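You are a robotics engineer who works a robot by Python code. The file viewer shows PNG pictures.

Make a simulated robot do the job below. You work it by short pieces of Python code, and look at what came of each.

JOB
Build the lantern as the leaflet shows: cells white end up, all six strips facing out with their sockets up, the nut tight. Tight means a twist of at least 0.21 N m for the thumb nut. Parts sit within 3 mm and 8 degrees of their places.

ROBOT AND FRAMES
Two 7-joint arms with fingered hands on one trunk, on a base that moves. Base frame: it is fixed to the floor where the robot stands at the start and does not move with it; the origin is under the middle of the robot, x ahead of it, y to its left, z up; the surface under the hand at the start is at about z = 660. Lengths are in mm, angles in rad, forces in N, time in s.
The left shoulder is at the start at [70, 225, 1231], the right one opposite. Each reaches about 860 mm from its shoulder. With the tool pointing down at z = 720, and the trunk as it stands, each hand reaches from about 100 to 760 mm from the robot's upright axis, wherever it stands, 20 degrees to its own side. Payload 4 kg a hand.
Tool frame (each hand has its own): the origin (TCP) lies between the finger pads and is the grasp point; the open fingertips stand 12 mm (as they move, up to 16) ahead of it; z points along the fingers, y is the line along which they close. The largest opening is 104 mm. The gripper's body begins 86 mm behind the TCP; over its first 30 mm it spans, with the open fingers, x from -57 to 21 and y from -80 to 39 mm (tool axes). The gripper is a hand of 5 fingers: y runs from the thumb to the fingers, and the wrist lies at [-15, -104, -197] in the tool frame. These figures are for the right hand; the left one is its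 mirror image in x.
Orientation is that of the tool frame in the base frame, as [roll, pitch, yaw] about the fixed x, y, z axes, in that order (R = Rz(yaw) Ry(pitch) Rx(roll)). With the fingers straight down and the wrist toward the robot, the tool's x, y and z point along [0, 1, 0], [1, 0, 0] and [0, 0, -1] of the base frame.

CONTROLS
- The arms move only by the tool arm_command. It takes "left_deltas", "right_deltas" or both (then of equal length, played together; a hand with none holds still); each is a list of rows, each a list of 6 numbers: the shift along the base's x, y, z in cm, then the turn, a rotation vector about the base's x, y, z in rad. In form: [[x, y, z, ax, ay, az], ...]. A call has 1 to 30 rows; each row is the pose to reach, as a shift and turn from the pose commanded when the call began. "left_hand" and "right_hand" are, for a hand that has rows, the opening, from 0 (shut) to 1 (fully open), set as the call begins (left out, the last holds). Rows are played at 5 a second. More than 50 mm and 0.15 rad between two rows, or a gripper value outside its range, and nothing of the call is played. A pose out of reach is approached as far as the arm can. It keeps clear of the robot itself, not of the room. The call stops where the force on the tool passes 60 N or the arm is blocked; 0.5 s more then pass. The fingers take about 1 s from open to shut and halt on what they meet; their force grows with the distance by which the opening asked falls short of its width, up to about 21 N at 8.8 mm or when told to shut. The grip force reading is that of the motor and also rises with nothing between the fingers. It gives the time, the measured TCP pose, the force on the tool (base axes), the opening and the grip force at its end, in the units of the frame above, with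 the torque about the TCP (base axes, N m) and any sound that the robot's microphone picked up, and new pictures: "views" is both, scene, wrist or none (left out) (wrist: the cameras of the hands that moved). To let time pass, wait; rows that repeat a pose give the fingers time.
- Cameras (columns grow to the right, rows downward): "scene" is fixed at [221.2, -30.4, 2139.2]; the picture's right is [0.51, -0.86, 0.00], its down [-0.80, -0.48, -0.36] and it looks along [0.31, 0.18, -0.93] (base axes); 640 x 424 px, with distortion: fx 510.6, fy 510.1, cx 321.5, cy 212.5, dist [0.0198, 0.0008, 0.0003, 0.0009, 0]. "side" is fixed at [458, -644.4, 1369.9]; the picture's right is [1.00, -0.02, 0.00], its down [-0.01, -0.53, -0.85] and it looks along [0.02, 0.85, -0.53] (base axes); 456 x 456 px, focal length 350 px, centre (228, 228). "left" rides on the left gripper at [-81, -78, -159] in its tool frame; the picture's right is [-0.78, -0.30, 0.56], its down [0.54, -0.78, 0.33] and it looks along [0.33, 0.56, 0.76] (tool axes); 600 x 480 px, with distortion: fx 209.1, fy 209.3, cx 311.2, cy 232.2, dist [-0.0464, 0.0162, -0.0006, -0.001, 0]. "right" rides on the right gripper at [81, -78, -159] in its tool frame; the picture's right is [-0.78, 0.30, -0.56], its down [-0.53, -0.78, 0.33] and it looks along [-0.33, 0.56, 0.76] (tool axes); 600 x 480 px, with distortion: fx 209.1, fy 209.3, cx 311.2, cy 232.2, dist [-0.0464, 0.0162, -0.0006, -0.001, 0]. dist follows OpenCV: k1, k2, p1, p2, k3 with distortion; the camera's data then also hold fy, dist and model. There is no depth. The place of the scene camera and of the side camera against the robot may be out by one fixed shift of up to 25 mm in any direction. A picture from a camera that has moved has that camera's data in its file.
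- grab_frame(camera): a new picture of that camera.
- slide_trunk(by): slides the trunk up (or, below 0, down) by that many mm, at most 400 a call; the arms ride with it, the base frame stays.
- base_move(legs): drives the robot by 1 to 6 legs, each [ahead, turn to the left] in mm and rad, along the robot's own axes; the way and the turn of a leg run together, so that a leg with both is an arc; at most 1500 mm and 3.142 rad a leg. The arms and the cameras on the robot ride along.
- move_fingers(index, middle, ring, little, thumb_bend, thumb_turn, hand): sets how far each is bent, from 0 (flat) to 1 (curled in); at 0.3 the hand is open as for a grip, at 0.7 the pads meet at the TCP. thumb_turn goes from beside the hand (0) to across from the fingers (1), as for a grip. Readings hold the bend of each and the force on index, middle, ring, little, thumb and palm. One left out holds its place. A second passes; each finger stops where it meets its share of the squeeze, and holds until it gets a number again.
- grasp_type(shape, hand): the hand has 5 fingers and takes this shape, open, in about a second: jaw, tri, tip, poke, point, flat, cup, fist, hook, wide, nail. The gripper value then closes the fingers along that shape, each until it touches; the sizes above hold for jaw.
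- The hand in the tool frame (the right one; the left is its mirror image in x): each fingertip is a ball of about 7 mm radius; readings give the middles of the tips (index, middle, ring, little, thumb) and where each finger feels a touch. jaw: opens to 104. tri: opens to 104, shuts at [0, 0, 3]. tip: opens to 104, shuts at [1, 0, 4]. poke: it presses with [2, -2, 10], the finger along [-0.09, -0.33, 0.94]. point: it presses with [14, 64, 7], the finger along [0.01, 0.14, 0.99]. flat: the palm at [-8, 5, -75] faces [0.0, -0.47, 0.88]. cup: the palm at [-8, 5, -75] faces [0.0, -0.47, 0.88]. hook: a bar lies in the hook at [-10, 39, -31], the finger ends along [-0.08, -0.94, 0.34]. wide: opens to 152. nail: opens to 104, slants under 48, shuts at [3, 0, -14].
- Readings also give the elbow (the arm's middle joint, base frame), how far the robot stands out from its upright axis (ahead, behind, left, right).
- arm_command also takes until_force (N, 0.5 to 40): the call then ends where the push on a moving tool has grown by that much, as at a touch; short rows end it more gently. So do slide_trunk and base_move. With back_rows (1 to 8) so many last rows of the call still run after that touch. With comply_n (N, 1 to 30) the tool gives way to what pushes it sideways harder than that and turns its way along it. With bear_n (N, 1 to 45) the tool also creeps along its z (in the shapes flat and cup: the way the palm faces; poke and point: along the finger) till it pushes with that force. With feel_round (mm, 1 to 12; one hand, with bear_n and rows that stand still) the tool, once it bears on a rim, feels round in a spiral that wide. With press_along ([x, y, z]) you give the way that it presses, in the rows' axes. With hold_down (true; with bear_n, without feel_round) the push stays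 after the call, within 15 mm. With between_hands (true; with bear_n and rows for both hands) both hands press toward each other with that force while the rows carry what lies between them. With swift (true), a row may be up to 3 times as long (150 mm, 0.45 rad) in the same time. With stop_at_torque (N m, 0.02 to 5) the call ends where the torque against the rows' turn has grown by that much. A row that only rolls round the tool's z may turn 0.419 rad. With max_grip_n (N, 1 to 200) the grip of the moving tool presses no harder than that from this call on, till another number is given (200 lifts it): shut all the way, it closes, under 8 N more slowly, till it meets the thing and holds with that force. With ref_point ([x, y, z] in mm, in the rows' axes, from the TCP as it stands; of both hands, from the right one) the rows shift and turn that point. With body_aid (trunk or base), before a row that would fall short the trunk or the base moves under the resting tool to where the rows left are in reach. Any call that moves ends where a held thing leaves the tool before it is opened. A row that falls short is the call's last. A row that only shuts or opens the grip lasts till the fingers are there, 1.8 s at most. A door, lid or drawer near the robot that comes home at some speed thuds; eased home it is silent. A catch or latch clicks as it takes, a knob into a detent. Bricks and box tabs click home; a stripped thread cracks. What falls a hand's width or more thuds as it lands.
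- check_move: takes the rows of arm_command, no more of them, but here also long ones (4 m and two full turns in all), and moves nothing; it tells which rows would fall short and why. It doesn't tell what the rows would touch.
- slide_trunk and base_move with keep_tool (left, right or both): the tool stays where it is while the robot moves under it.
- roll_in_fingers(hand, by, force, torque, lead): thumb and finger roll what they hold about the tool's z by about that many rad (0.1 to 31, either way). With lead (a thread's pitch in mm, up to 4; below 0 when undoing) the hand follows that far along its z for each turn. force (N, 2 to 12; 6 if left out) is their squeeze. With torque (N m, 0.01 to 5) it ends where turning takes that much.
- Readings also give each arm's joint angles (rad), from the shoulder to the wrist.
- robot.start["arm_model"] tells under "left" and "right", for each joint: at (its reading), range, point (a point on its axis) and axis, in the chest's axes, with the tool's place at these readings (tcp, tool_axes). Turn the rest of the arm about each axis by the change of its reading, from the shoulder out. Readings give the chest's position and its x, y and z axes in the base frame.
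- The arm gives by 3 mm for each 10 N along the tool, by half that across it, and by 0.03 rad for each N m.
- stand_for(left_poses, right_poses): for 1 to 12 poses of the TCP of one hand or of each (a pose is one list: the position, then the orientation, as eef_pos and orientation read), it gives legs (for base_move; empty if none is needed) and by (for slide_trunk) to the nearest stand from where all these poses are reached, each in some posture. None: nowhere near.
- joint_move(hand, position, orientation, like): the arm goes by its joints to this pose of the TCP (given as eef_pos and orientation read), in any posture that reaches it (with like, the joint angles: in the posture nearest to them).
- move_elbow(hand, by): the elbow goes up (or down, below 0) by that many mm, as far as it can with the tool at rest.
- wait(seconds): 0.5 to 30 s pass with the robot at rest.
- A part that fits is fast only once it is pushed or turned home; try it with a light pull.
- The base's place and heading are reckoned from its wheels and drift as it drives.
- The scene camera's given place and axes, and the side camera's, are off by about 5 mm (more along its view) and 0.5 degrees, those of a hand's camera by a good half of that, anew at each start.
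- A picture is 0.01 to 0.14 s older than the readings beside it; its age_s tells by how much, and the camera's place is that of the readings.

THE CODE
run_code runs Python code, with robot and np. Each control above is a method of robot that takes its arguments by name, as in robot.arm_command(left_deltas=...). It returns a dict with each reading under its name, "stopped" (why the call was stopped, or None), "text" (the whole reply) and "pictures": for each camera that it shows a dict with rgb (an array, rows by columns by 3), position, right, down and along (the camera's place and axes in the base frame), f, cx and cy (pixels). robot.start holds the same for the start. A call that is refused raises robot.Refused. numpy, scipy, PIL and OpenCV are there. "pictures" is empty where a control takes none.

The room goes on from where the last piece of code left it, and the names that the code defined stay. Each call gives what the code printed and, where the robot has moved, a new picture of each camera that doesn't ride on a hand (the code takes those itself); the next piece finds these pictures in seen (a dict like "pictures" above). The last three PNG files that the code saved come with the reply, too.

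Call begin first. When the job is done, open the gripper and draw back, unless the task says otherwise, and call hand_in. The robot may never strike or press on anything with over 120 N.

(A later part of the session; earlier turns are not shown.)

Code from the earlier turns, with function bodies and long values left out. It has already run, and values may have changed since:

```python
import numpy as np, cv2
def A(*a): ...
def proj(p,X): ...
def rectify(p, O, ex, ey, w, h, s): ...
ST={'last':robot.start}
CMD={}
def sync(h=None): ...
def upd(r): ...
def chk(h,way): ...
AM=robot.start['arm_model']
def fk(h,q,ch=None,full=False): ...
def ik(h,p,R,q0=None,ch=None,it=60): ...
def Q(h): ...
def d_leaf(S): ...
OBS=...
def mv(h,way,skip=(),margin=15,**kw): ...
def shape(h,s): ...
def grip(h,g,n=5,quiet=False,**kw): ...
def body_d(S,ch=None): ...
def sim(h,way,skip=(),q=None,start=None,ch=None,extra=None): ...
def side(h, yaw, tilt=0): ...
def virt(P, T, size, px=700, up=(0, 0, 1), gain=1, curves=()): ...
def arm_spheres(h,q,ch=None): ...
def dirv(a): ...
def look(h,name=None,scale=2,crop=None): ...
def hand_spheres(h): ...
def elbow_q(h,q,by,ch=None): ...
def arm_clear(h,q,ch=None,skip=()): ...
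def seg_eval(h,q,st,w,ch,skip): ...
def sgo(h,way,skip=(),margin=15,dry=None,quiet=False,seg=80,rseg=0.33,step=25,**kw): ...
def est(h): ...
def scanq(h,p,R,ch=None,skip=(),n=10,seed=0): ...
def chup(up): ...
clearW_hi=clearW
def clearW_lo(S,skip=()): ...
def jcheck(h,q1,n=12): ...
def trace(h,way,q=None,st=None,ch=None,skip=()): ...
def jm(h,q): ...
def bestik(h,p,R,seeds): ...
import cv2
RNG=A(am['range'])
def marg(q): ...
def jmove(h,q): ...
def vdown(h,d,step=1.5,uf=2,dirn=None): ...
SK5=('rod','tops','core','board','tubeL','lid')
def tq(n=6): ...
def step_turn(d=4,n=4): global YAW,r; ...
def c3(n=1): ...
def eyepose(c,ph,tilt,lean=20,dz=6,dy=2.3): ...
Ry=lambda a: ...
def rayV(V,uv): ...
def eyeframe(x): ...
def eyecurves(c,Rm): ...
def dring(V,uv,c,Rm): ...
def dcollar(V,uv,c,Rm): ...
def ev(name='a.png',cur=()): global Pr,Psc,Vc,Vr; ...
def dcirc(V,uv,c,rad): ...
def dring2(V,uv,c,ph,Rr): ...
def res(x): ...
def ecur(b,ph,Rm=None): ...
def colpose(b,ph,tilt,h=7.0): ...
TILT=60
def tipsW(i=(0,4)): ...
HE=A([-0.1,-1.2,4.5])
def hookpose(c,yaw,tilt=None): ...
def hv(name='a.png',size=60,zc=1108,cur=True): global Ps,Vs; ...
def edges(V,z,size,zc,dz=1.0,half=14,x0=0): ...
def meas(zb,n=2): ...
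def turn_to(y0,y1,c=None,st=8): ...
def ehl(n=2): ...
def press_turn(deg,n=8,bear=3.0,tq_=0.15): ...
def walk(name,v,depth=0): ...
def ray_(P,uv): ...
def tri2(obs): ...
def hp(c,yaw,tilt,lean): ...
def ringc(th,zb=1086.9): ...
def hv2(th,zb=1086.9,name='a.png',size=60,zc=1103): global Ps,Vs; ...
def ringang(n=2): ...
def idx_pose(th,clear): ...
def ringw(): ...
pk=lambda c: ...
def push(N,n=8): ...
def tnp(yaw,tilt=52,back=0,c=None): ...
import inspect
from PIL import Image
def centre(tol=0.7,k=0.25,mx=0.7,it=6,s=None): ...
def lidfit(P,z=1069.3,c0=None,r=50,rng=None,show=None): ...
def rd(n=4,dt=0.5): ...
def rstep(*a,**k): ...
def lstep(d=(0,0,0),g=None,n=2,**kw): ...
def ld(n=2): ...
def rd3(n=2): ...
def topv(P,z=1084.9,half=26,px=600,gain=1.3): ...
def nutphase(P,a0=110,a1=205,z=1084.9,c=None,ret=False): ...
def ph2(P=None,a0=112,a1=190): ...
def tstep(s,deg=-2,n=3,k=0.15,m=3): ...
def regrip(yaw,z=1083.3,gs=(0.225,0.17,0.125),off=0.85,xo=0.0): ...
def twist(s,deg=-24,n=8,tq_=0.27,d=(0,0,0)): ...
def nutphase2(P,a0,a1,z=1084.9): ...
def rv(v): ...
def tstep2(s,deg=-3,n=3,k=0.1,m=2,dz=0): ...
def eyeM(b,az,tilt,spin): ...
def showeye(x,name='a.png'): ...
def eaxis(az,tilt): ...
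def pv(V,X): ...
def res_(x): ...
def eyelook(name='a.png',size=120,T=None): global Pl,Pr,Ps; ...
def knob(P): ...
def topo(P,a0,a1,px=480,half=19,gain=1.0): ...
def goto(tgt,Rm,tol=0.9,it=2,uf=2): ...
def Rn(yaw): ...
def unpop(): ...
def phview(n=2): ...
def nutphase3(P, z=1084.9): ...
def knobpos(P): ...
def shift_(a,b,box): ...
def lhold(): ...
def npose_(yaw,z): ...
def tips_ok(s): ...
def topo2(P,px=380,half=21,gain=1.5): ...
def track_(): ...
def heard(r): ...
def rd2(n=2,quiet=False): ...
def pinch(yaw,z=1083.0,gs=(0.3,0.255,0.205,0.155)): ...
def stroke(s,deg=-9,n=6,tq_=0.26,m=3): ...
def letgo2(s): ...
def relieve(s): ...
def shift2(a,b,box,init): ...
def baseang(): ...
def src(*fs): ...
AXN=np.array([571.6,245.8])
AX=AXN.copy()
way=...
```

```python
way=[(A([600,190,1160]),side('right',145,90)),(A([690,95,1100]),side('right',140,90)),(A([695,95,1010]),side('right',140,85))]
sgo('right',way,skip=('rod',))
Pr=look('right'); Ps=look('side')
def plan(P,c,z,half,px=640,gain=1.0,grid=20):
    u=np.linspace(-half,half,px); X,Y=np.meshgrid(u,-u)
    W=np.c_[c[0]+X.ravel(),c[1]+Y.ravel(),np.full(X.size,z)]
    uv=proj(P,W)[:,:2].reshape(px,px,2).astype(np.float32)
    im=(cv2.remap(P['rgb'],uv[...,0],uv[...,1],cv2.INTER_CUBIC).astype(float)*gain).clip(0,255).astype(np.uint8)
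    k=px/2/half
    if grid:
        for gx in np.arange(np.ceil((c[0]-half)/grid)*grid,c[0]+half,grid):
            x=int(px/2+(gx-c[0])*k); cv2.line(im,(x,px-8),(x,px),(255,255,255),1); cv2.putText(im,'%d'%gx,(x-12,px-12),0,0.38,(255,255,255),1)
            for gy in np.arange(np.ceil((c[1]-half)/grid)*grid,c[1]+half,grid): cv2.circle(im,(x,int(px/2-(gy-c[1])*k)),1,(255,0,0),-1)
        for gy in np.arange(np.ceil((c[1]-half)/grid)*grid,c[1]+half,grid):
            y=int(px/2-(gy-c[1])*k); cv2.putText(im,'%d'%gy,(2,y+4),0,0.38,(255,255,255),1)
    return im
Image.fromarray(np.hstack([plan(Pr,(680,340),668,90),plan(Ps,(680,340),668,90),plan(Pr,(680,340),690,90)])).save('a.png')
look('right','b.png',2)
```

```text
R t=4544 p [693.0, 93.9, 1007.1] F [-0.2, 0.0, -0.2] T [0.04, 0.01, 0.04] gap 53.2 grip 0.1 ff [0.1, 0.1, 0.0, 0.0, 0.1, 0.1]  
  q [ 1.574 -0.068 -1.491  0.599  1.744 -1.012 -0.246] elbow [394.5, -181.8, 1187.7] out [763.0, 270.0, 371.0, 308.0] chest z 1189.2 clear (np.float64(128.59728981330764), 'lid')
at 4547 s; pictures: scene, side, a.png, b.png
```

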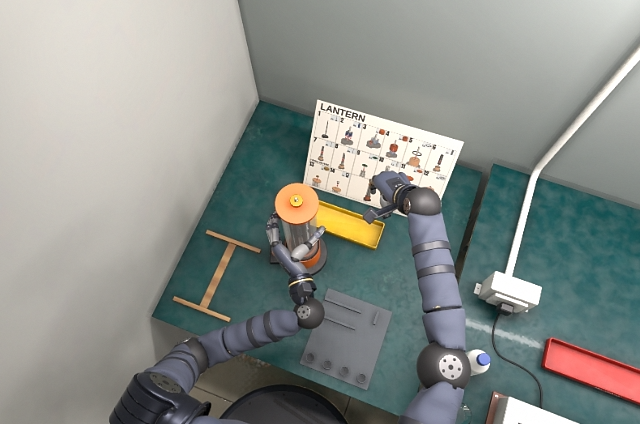

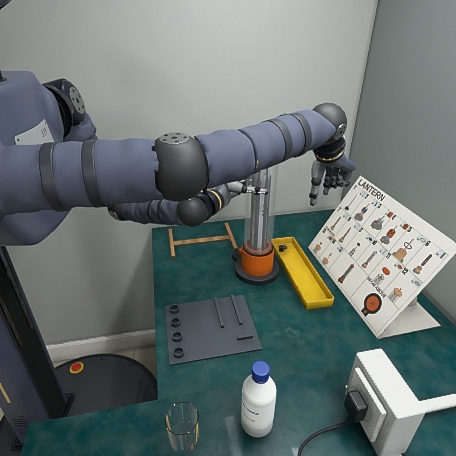

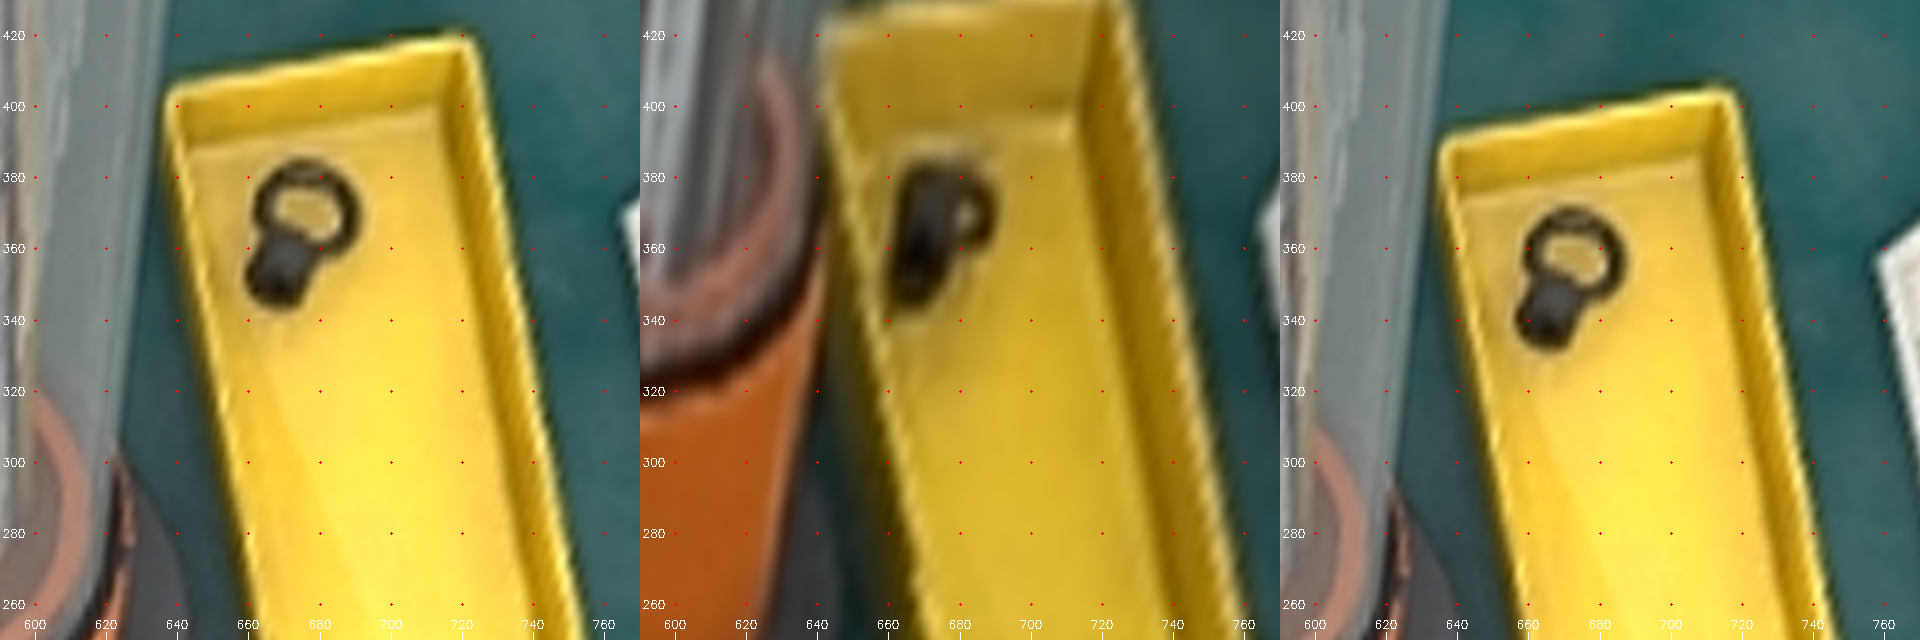

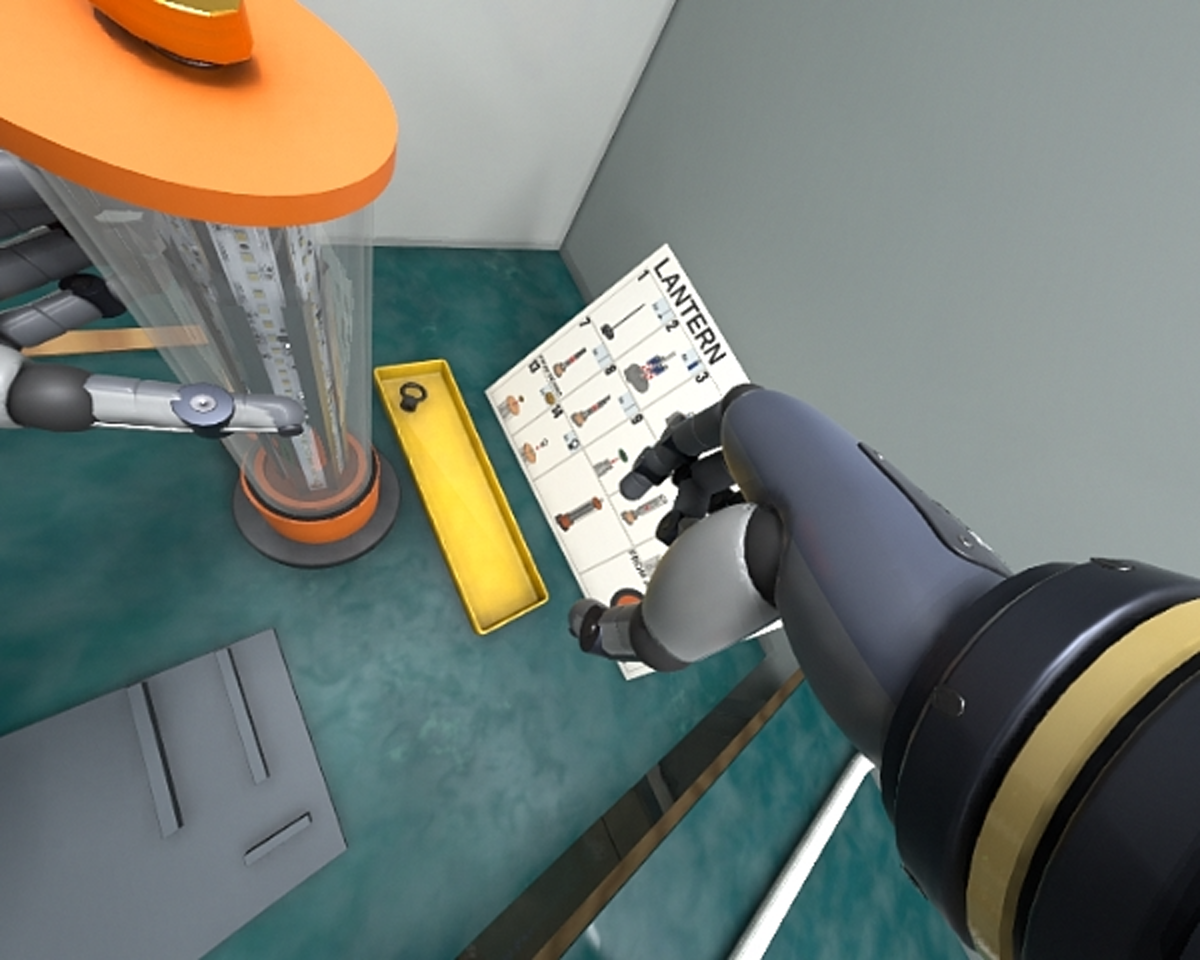

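```python
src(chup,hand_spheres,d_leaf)
print(chup(-100))
EC=A([672,355,672.])
seeds=[np.array(q) for q in ([0.6,0.5,-0.5,1.0,0.5,-0.8,0.3],[0.8,0.4,0.8,0.9,-1.5,-0.9,0.0],[0.9,0.2,1.2,0.9,-1.7,-1.0,0.5],[0.5,0.6,0.3,1.2,-0.5,-0.6,-0.8],[0.9,0.5,0,0.8,0,0.8,0],[0.9,0.5,0,0.8,2,-0.8,-1.5],[0.9,0.5,0,0.8,-2,-0.8,1.5])]
def scanL(p,Rm,ch,skip=('tray1','tray2','tray3','slab')):
    best=None; lo,hi=np.array(AM['left']['range']).T
    for q0 in seeds:
        q,e=ik('left',p,Rm,q0,ch,it=40)
        if e>2e-3: continue
        S=arm_spheres('left',q,ch)[0]; S=S[S[:,2]>700]; c=clearW_hi(S,tuple(skip)+('table',)); m=np.minimum(q-lo,hi-q); m[1]+=0.15; m[3]+=0.1
        sc=min(c[0],body_d(S,ch),m.min()*150)
        if best is None or sc>best[0]: best=(round(sc),(round(c[0]),c[1]),round(m.min(),2),q.round(2))
    return best
for up in (0,-150):
    for ya in (-110,-90,-70,-50,-30,-10):
        print(up,ya,scanL(EC,side('left',ya-90,90),chup(up)))
```

```text
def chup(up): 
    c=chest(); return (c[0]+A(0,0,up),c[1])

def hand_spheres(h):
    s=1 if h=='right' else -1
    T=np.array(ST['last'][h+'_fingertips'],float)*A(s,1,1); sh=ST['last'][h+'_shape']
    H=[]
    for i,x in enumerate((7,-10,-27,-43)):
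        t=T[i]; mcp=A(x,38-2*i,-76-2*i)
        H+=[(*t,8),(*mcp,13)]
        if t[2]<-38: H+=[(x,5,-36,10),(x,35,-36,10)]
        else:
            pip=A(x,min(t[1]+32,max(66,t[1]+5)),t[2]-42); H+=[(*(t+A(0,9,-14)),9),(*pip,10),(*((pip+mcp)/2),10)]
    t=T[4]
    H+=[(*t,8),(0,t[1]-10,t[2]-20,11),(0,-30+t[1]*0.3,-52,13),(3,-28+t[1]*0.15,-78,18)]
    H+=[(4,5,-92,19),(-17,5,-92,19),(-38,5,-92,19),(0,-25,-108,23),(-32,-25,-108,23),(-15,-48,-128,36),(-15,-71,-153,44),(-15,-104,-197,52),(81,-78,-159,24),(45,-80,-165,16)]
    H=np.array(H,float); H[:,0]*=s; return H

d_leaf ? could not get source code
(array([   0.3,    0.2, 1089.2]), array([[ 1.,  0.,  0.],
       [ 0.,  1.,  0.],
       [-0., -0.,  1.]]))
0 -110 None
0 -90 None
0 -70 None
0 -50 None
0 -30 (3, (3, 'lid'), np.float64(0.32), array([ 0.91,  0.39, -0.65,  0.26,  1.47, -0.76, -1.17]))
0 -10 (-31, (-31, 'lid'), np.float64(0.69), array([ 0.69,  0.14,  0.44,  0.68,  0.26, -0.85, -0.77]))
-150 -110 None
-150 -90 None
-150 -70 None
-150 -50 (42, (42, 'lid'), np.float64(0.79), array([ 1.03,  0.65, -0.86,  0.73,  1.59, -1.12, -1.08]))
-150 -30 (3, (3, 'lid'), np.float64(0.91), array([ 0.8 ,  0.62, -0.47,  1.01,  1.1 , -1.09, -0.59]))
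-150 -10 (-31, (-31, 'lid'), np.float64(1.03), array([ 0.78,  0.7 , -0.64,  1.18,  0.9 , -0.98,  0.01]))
at 4547 s; pictures: none, as the robot has not moved
```

```python
sync('right')
way=[(A([680,60,1100]),side('right',140,90)),(A([560,-60,1150]),side('right',125,90))]
sgo('right',way,skip=('rod',))
sync('left'); p0,R0=CMD['left']; print(p0,Q('left'))
wayL=[(p0-75*R0[:,2],R0),(A([470,232,900]),side('left',5,10)),(A([450,240,830]),side('left',-20,35)),(A([440,270,800]),side('left',-50,65)),(A([440,310,790]),side('left',-80,90)),(A([460,360,790]),side('left',-110,90))]
q=trace('left',wayL,skip=SK5)
```

```text
R t=4558 p [561.2, -60.1, 1153.5] F [-0.1, 0.2, 1.0] T [-0.01, 0.03, 0.02] gap 53.2 grip 0.1 ff [0.0, 0.1, 0.0, 0.0, 0.0, 0.1]  
  q [ 1.939  0.609 -1.571  1.702  1.569 -1.173  0.553] elbow [333.5, -399.6, 1291.3] out [614.0, 270.0, 371.0, 463.0] chest z 1189.2 clear (np.float64(206.36259848994501), 'column')
[563.5 239.  979.3] [ 0.241  0.265 -0.654  1.885 -1.199 -1.56   2.801]
[527. 233. 979.] zd 10 [ 0.16  0.28 -0.69  1.99 -1.25 -1.61  2.79] 0.000 [143.  81.]
[490. 226. 979.] zd 10 [ 0.09  0.3  -0.73  2.08 -1.31 -1.65  2.77] 0.000 [139.  61.]
[480. 229. 940.] zd 7 [ 0.02  0.34 -0.73  2.08 -1.25 -1.63  2.81] 0.000 [127.  58.]
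[470. 232. 900.] zd 5 [-0.04  0.38 -0.73  2.07 -1.18 -1.59  2.84] 0.000 [112.  53.]
[465. 234. 882.] zd -1 [-0.08  0.46 -0.71  2.13 -1.06 -1.52  2.77] 0.000 [84. 62.]
[460. 236. 865.] zd -7 [-0.11  0.55 -0.7   2.17 -0.92 -1.46  2.7 ] 0.000 [58. 72.]
[455. 238. 848.] zd -13 [-0.13  0.64 -0.68  2.21 -0.77 -1.4   2.63] 0.000 [32. 84.]
[450. 240. 830.] zd -20 [-0.14  0.73 -0.66  2.23 -0.61 -1.33  2.56] 0.000 [  9. 100.]
[448. 248. 822.] zd -26 [-0.11  0.84 -0.66  2.25 -0.45 -1.28  2.44] 0.000 [-16. 118.]
[445. 255. 815.] zd -33 [-0.06  0.94 -0.66  2.26 -0.28 -1.23  2.3 ] 0.000 [-35. 138.]
[442. 262. 808.] zd -40 [ 0.    1.02 -0.69  2.25 -0.1  -1.19  2.14] 0.000 [-49. 159.]
[440. 270. 800.] zd -50 [ 0.09  1.09 -0.72  2.22  0.08 -1.15  1.96] 0.000 [-57. 181.]
[440. 280. 798.] zd -54 [ 0.15  1.13 -0.76  2.2   0.15 -1.12  1.8 ] 0.000 [-62. 194.]
[440. 290. 795.] zd -58 [ 0.21  1.16 -0.8   2.18  0.22 -1.1   1.62] 0.000 [-65. 207.]
[440. 300. 792.] zd -61 [ 0.27  1.18 -0.84  2.16  0.29 -1.09  1.44] 0.000 [-66. 218.]
[440. 310. 790.] zd -89 [ 0.33  1.19 -0.88  2.14  0.35 -1.08  1.25] 0.000 [-66. 228.]
[447. 327. 790.] zd -90 [ 0.35  1.27 -0.9   2.08  0.46 -0.87  1.06] 0.000 [-77. 252.]
[453. 343. 790.] zd -100 [ 0.4   1.33 -0.94  2.    0.65 -0.68  0.78] 0.000 [-84. 261.]
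[460. 360. 790.] zd -110 [ 0.48  1.36 -1.01  1.9   0.95 -0.54  0.38] 0.000 [-86. 277.]
at 4558 s; pictures: scene, side
```

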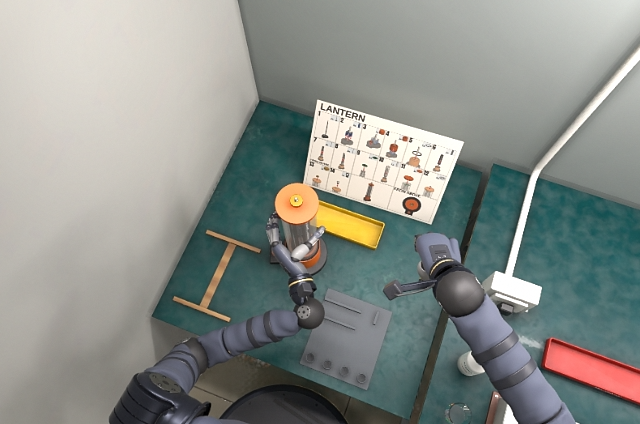

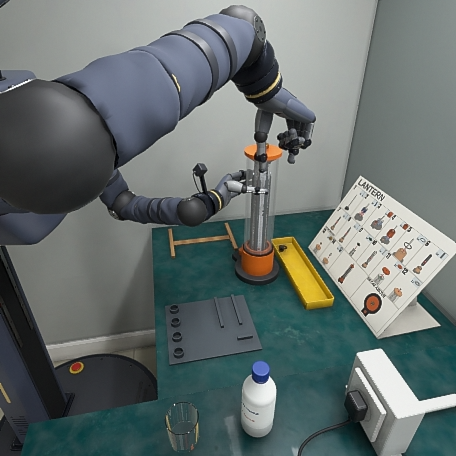

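```python
st0=(Q('left'),CMD['left'],None)
o1=sgo('left',[(p0-78*R0[:,2],R0)],skip=SK5,dry=st0,seg=40,rseg=0.15)
cands={
 'a':[(A([465,200,900]),side('left',5,10)),(A([450,170,830]),side('left',-15,35)),(A([440,150,800]),side('left',-45,65)),(A([440,150,790]),side('left',-80,90))],
 'b':[(A([465,200,900]),side('left',10,15)),(A([460,150,830]),side('left',5,45)),(A([460,110,800]),side('left',-20,75)),(A([460,110,790]),side('left',-80,90))],
 'c':[(A([475,180,920]),side('left',0,10)),(A([480,110,850]),side('left',-25,25)),(A([480,80,800]),side('left',-55,55)),(A([460,110,790]),side('left',-85,90))],
}
outs={}
for k,w in cands.items():
    print(k,end=' '); outs[k]=sgo('left',w,skip=('rod',),dry=o1[:3],seg=40,rseg=0.15)
```

```text
dry [487. 226. 979.] (138.4, 'column') 0 elbow moves [] [ 0.08  0.3  -0.73  2.09 -1.32 -1.66  2.77] elbow [109. 308. 872.] arm/body 138 59
a dry [440. 150. 790.] (24.0, 'lid') 0.001 elbow moves [-15] [ 0.31  0.62 -0.86  2.14  0.06 -1.55  1.14] elbow [167. 402. 929.] arm/body 61 137
b dry [460. 110. 790.] (35.8, 'lid') 0.001 elbow moves [-4] [ 0.19  0.3  -0.66  2.04 -0.13 -1.58  0.86] elbow [146. 310. 880.] arm/body 146 92
c dry [460. 110. 790.] (29.5, 'lid') 0.001 elbow moves [] [ 0.6   0.62 -1.15  2.05  0.18 -1.51  1.28] elbow [232. 400. 963.] arm/body 73 159
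at 4558 s; pictures: none, as the robot has not moved
```

```python
qb,stb,chb=outs['b'][:3]
o2=sgo('left',[(A([440,120,940]),side('left',-85,90))],dry=(qb,stb,None),seg=40,rseg=0.15)
for up in (-150,-200):
    st2=(o2[1][0]+A(0,0,up),o2[1][1]); ch2=chup(up)
    for name,w in (('p',[(A([400,200,800]),side('left',-90,90)),(A([400,330,800]),side('left',-100,90)),(A([470,420,800]),side('left',-125,90)),(A([590,430,790]),side('left',-140,90)),(A([676,372,740]),side('left',-140,90))]),
                   ('q',[(A([420,200,800]),side('left',-90,90)),(A([430,320,800]),side('left',-100,90)),(A([490,400,790]),side('left',-115,90)),(A([600,405,780]),side('left',-130,90)),(A([676,372,740]),side('left',-138,90))])):
        print(up,name,end=' '); o3=sgo('left',w,dry=(o2[0],st2,ch2),seg=40,rseg=0.15)
```

```text
dry [440. 120. 940.] (37.8, 'lid') 0.001 elbow moves [-24] [ 0.21 -0.29 -0.25  2.34 -0.44 -1.93  0.02] elbow [153. 124. 885.] arm/body 111 -29
-150 p dry [676. 372. 740.] (26.6, 'lwall') 0.401 elbow moves [24] [ 1.67  0.15  2.36  0.76 -1.59 -1.23 -1.85] elbow [ 393.  287. 1057.] arm/body 34 246
-150 q dry [676. 372. 740.] (17.1, 'lid') 0.385 elbow moves [25, 25, -44, -44, -44] [ 1.04  0.21  0.58  0.79  0.23 -1.64 -1.31] elbow [354. 302. 891.] arm/body 56 222
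-200 p dry [676. 372. 740.] (-0.1, 'slab') 0.458 elbow moves [] [ 1.76  0.12  2.32  0.82 -1.6  -1.29 -1.83] elbow [ 391.  278. 1039.] arm/body 31 241
-200 q dry [676. 372. 740.] (-11.5, 'slab') 0.408 elbow moves [24, 24, 24, 24, 24, 24] [ 1.76  0.1   2.27  0.85 -1.55 -1.29 -1.82] elbow [ 392.  270. 1038.] arm/body 27 238
at 4558 s; pictures: none, as the robot has not moved
```

```python
def dry_trunk(o,by,h='left',up0=0):
    q,st=o[0],o[1]; c=1e9
    for u in np.linspace(up0,up0+by,8)[1:]:
        q,e=ik(h,*st,q,chup(u)); c=min(c,arm_clear(h,q,chup(u))[0])
    print('trunk',by,q.round(2),'%.3f'%e,'min clear %.0f'%c,'elbow',fk(h,q,chup(up0+by),True)[2][3].round(),np.round(arm_clear(h,q,chup(up0+by))))
    return q,st,chup(up0+by)
w1=[(A([420,200,770]),side('left',-80,90)),(A([410,320,770]),side('left',-85,90)),(A([480,420,775]),side('left',-100,90)),(A([560,440,780]),side('left',-115,90))]
o2=sgo('left',w1,dry=(qb,stb,None),seg=40,rseg=0.15)
o3=dry_trunk(o2,-150)
w2=[(A([630,420,770]),side('left',-130,90)),(A([676,372,740]),side('left',-140,90))]
o4=sgo('left',w2,dry=o3,seg=40,rseg=0.15)
q=trace('left',w1,q=qb,st=stb)
```

```text
dry [560. 440. 780.] (21.8, 'lid') 0 elbow moves [-27, -15, -7, -15, -15] [ 0.33  0.57  0.16  1.31  0.9  -1.27 -0.74] elbow [178. 405. 935.] arm/body 41 212
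trunk -150 [ 0.5   0.69  0.17  1.52  0.95 -1.58 -0.52] 0.000 min clear 35 elbow [207. 435. 827.] [ 35. 249.]
dry [676. 372. 740.] (35.4, 'tray1') 0.0 elbow moves [-7] [ 0.99  0.46 -0.08  0.76  0.91 -1.5  -1.12] elbow [327. 369. 893.] arm/body 87 248
[447. 140. 783.] zd -86 [ 0.13  0.39 -0.61  2.1  -0.09 -1.54  0.86] 0.000 [117. 102.]
[433. 170. 777.] zd -83 [ 0.06  0.47 -0.56  2.14 -0.05 -1.48  0.86] 0.000 [ 86. 113.]
[420. 200. 770.] zd -81 [-0.02  0.56 -0.5   2.18 -0.01 -1.41  0.87] 0.000 [ 56. 124.]
[417. 240. 770.] zd -82 [-0.08  0.68 -0.41  2.19  0.11 -1.31  0.85] 0.000 [ 20. 154.]
[413. 280. 770.] zd -83 [-0.16  0.81 -0.32  2.18  0.22 -1.19  0.82] 0.000 [-14. 183.]
[410. 320. 770.] zd -85 [-0.25  0.93 -0.23  2.15  0.33 -1.06  0.8 ] 0.000 [-43. 214.]
[433. 353. 772.] zd -90 [-0.2   1.03 -0.22  2.04  0.52 -0.91  0.66] 0.000 [-60. 253.]
[457. 387. 773.] zd -95 [-0.12  1.12 -0.27  1.9   0.73 -0.78  0.47] 0.001 [-71. 289.]
[480. 420. 775.] zd -100 [ 0.01  1.17 -0.36  1.74  0.99 -0.69  0.2 ] 0.000 [-74. 321.]
[520. 430. 778.] zd -108 [ 0.24  1.1  -0.47  1.55  1.22 -0.74 -0.17] 0.001 [-57. 316.]
[560. 440. 780.] zd -115 [ 0.44  1.   -0.52  1.31  1.38 -0.85 -0.52] 0.001 [-32. 299.]
at 4558 s; pictures: none, as the robot has not moved
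```

```python
sync('left')
sgo('left',[(p0-78*R0[:,2],R0)],skip=SK5,seg=40,rseg=0.15)
sgo('left',cands['b'],skip=('rod',),seg=40,rseg=0.15)
print(ST['last']['stops so far'] if 'stops so far' in ST['last'] else '')
```

```text
L t=4564 p [486.8, 227.5, 979.0] F [0.0, -0.2, 0.4] T [0.04, 0.02, -0.02] gap 95.9 grip 0.1 ff [0.0, 0.0, 0.0, 0.0, 0.1, 0.0]  
  q [ 0.077  0.295 -0.73   2.091 -1.319 -1.655  2.763] elbow [109.7, 309.8, 870.1] out [615.0, 270.0, 381.0, 462.0] chest z 1188.1 clear (np.float64(39.037828366240504), 'lid')
L t=4603 p [460.8, 111.1, 789.9] F [-0.9, -0.1, 0.4] T [0.02, 0.01, 0.02] gap 95.9 grip 0.1 ff [0.0, 0.0, 0.1, 0.1, 0.0, 0.0]  
  q [ 0.229  0.337 -0.707  2.046 -0.105 -1.595  0.909] elbow [157.7, 322.3, 883.9] out [615.0, 270.0, 396.0, 462.0] chest z 1188.3 clear (np.float64(37.32389220399314), 'lid')
2
at 4603 s; pictures: scene, side
```

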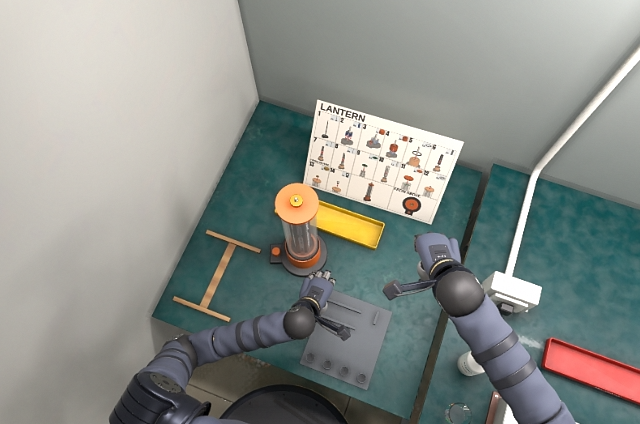

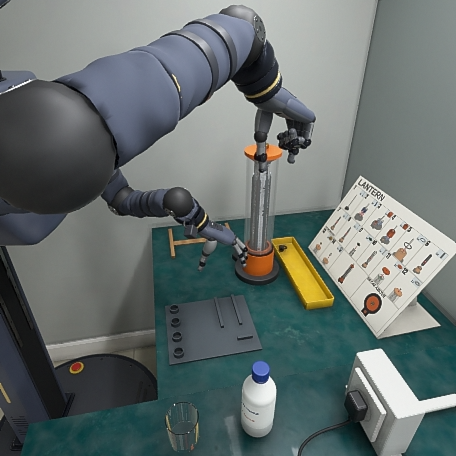

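```python
r=shape('left','poke'); r=robot.wait(seconds=0.5); upd(r); print(r['left_fingertips'],r['left_bend'])
sync('left')
w1=[(A([425,200,770]),side('left',-80,90)),(A([420,320,770]),side('left',-85,90)),(A([490,410,775]),side('left',-100,90)),(A([565,425,780]),side('left',-113,90))]
o2=sgo('left',w1,dry=(Q('left'),CMD['left'],None),seg=40,rseg=0.15)
o3=dry_trunk(o2,-140)
w2=[(A([630,415,770]),side('left',-130,90)),(A([676,372,740]),side('left',-140,90))]
o4=sgo('left',w2,dry=o3,seg=40,rseg=0.15)
look('left','a.png',2)
```

```text
[[-2.3, 1.2, 2.7], [8.9, -4.0, -47.0], [25.1, -6.8, -55.1], [37.0, -9.3, -62.2], [-6.6, -2.7, -41.2]] [0.71, 0.93, 0.95, 0.96, 1.0, 1.0]
dry [565. 425. 780.] (45.9, 'lid') 0 elbow moves [-15, -15, -15, -15, -15, -7] [ 0.32  0.55  0.14  1.36  0.86 -1.26 -0.66] elbow [178. 399. 929.] arm/body 59 206
trunk -140 [ 0.48  0.66  0.15  1.56  0.9  -1.56 -0.46] 0.000 min clear 42 elbow [208. 428. 827.] [ 42. 241.]
dry [676. 372. 740.] (36.3, 'tray1') 0.0 elbow moves [-7] [ 0.97  0.46 -0.08  0.76  0.91 -1.48 -1.12] elbow [326. 370. 897.] arm/body 87 246
at 4608 s; pictures: scene, side, a.png
```

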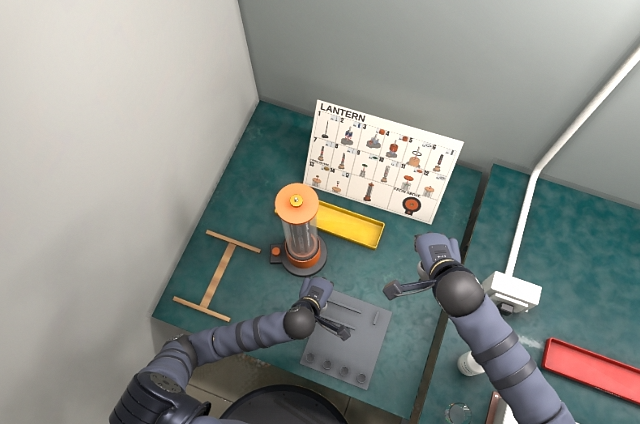

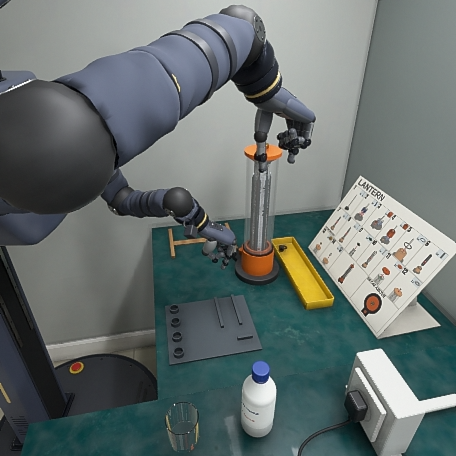

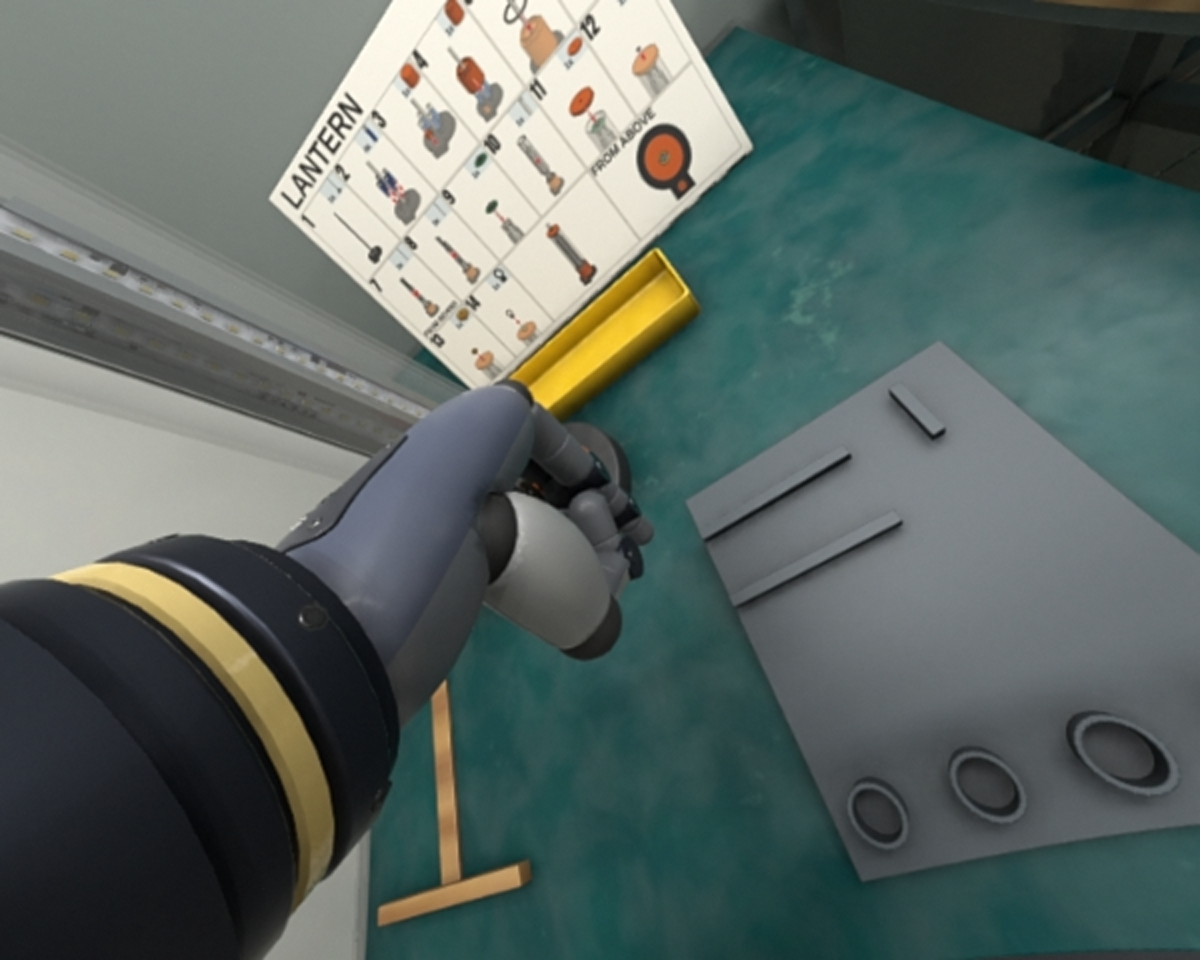

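```python
sgo('left',w1,seg=40,rseg=0.15)
print(ST['last']['stops so far'])
look('left','a.png',2)
```

```text
L t=4624 p [565.0, 425.3, 782.8] F [0.8, 0.3, -0.2] T [-0.01, -0.02, 0.01] gap 0.0 grip 0.0 ff [0.1, 0.1, 0.0, 0.0, 0.1, 0.1]  
  q [ 0.326  0.557  0.129  1.37   0.855 -1.262 -0.635] elbow [179.6, 401.0, 932.3] out [615.0, 270.0, 532.0, 462.0] chest z 1188.1 clear (np.float64(57.726170059546206), 'lwall')
2
at 4624 s; pictures: scene, side, a.png
```

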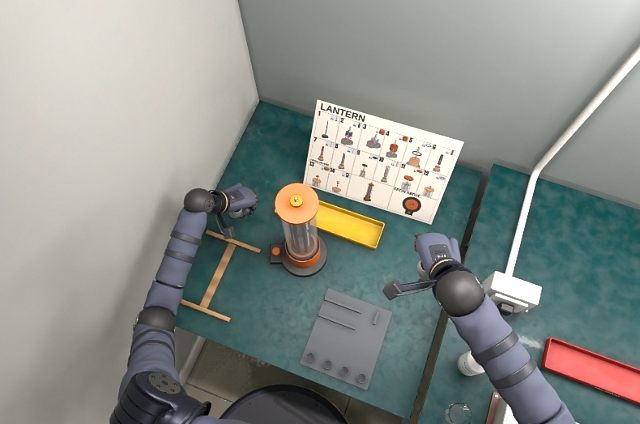

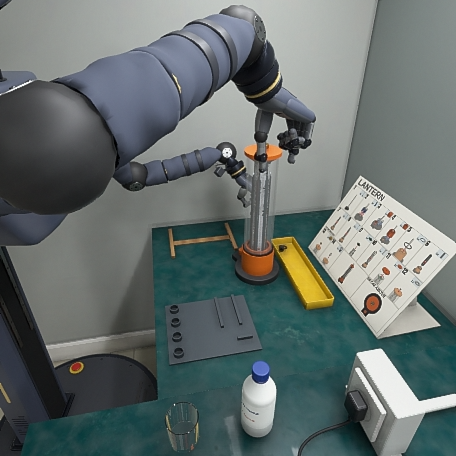

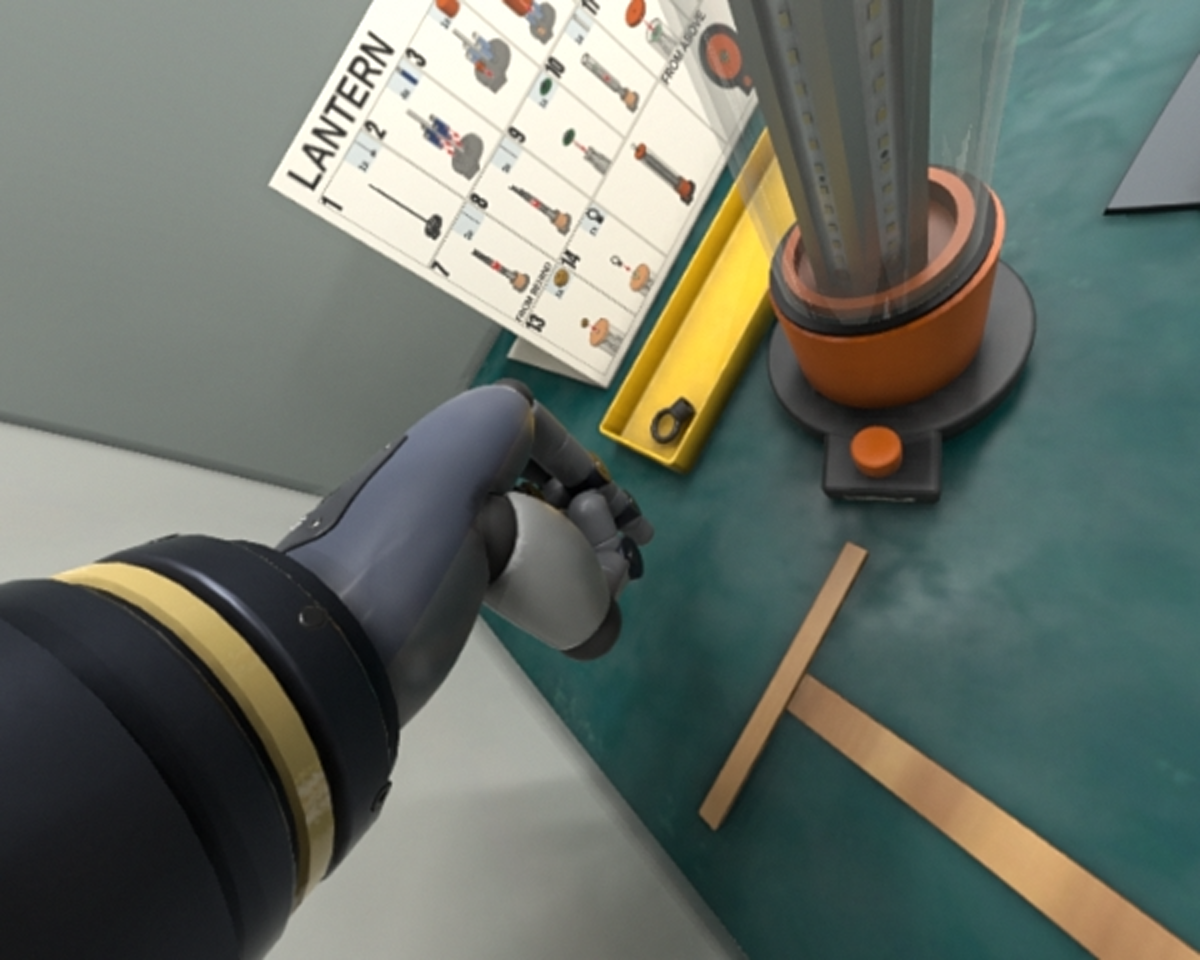

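```python
Pl=look('left'); PTAB=dict(Pl)
Image.fromarray(np.hstack([plan(Pl,(535,300),683,70,gain=1.5,grid=10),plan(Pl,(675,360),668,50,gain=1.2,grid=10)])).save('a.png')
for by in (-70,-70):
    r=robot.slide_trunk(by=by,keep_tool='left'); upd(r); print(r['stopped'],r['left_eef_pos'],r['left_elbow'],np.round(arm_clear('left',Q('left'))),r['chest position'])
    if r['stopped'] or arm_clear('left',Q('left'))[0]<35: break
sync('left'); sync('right')
```

```text
None [564.7, 424.9, 781.6] [193.0, 413.4, 876.0] [ 54. 222.] [1.4, -0.7, 1119.9]
None [564.8, 425.1, 781.5] [209.7, 425.7, 828.0] [ 43. 240.] [0.9, 0.5, 1048.7]
at 4627 s; pictures: scene, side, a.png
```

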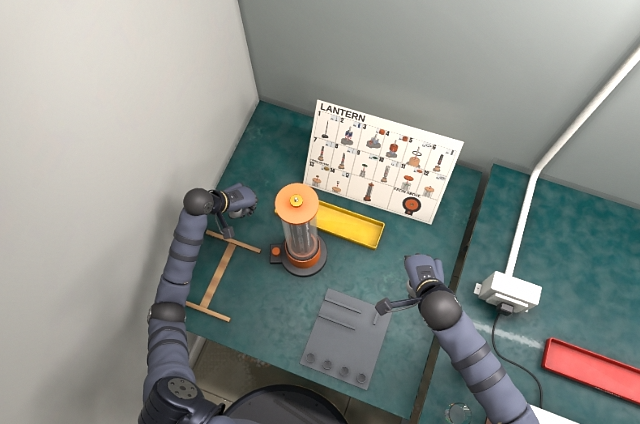

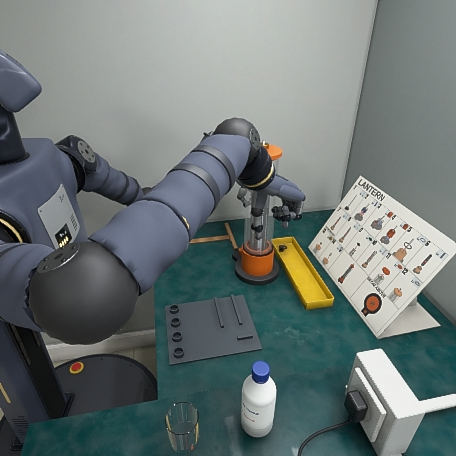

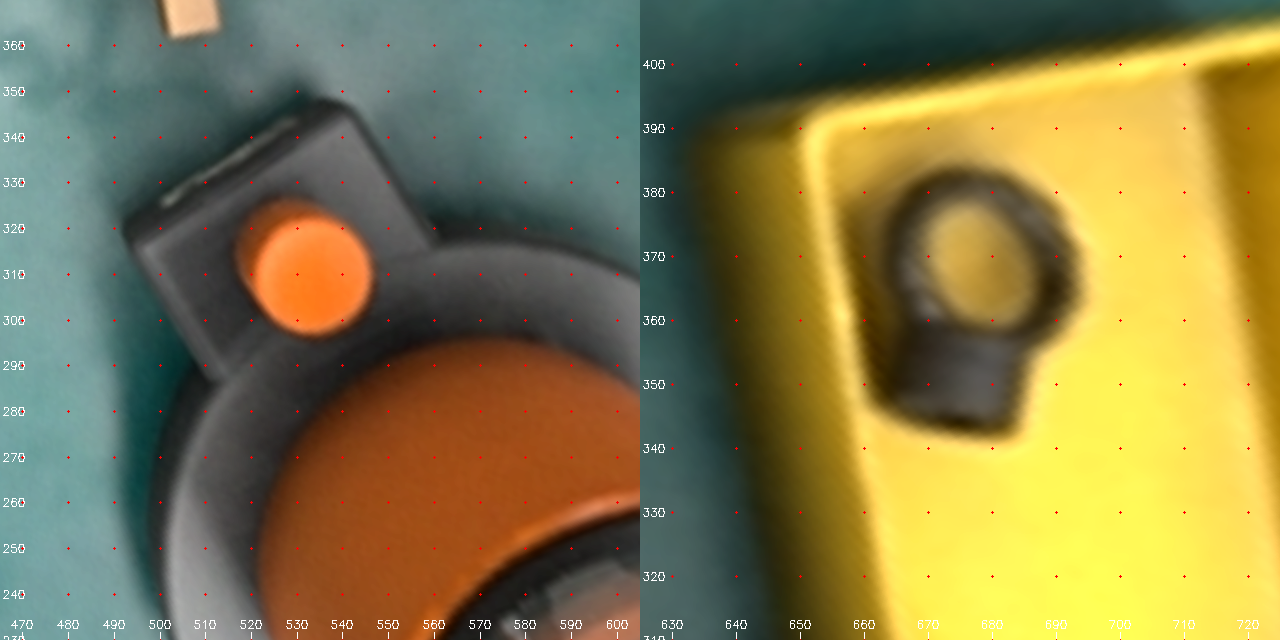

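```python
TPK=A([-2.3,1.2,2.7])
def pokeL(c,yaw=-140,tilt=90):
    Rm=side('left',yaw,tilt); return A(c)-Rm@TPK,Rm
w2=[(A([630,415,770]),side('left',-130,90)),pokeL([676,370,735])]
sgo('left',w2,seg=40,rseg=0.15)
Pl=look('left'); Ps=look('side')
pe,Re=est('left'); print('tip',pe+Re@A(ST['last']['left_fingertips'][0]))
Image.fromarray(np.hstack([plan(Pl,(680,360),667,45,gain=1.2,grid=10),virt(Ps,A([676,370,700]),160,px=640)['rgb']])).save('a.png'); look('left','b.png',2)
```

```text
L t=4631 p [677.9, 372.4, 737.6] F [0.0, 0.4, -0.8] T [-0.02, -0.02, -0.03] gap 0.0 grip 0.0 ff [0.0, 0.0, 0.0, 0.1, 0.0, 0.0]  
  q [ 0.974  0.463 -0.093  0.752  0.923 -1.47  -1.122] elbow [329.1, 371.6, 897.3] out [740.0, 270.0, 521.0, 462.0] chest z 1046.6 clear (np.float64(32.950962445672076), 'tray1')
tip [676.406 369.723 734.805]
at 4631 s; pictures: scene, side, a.png, b.png
```

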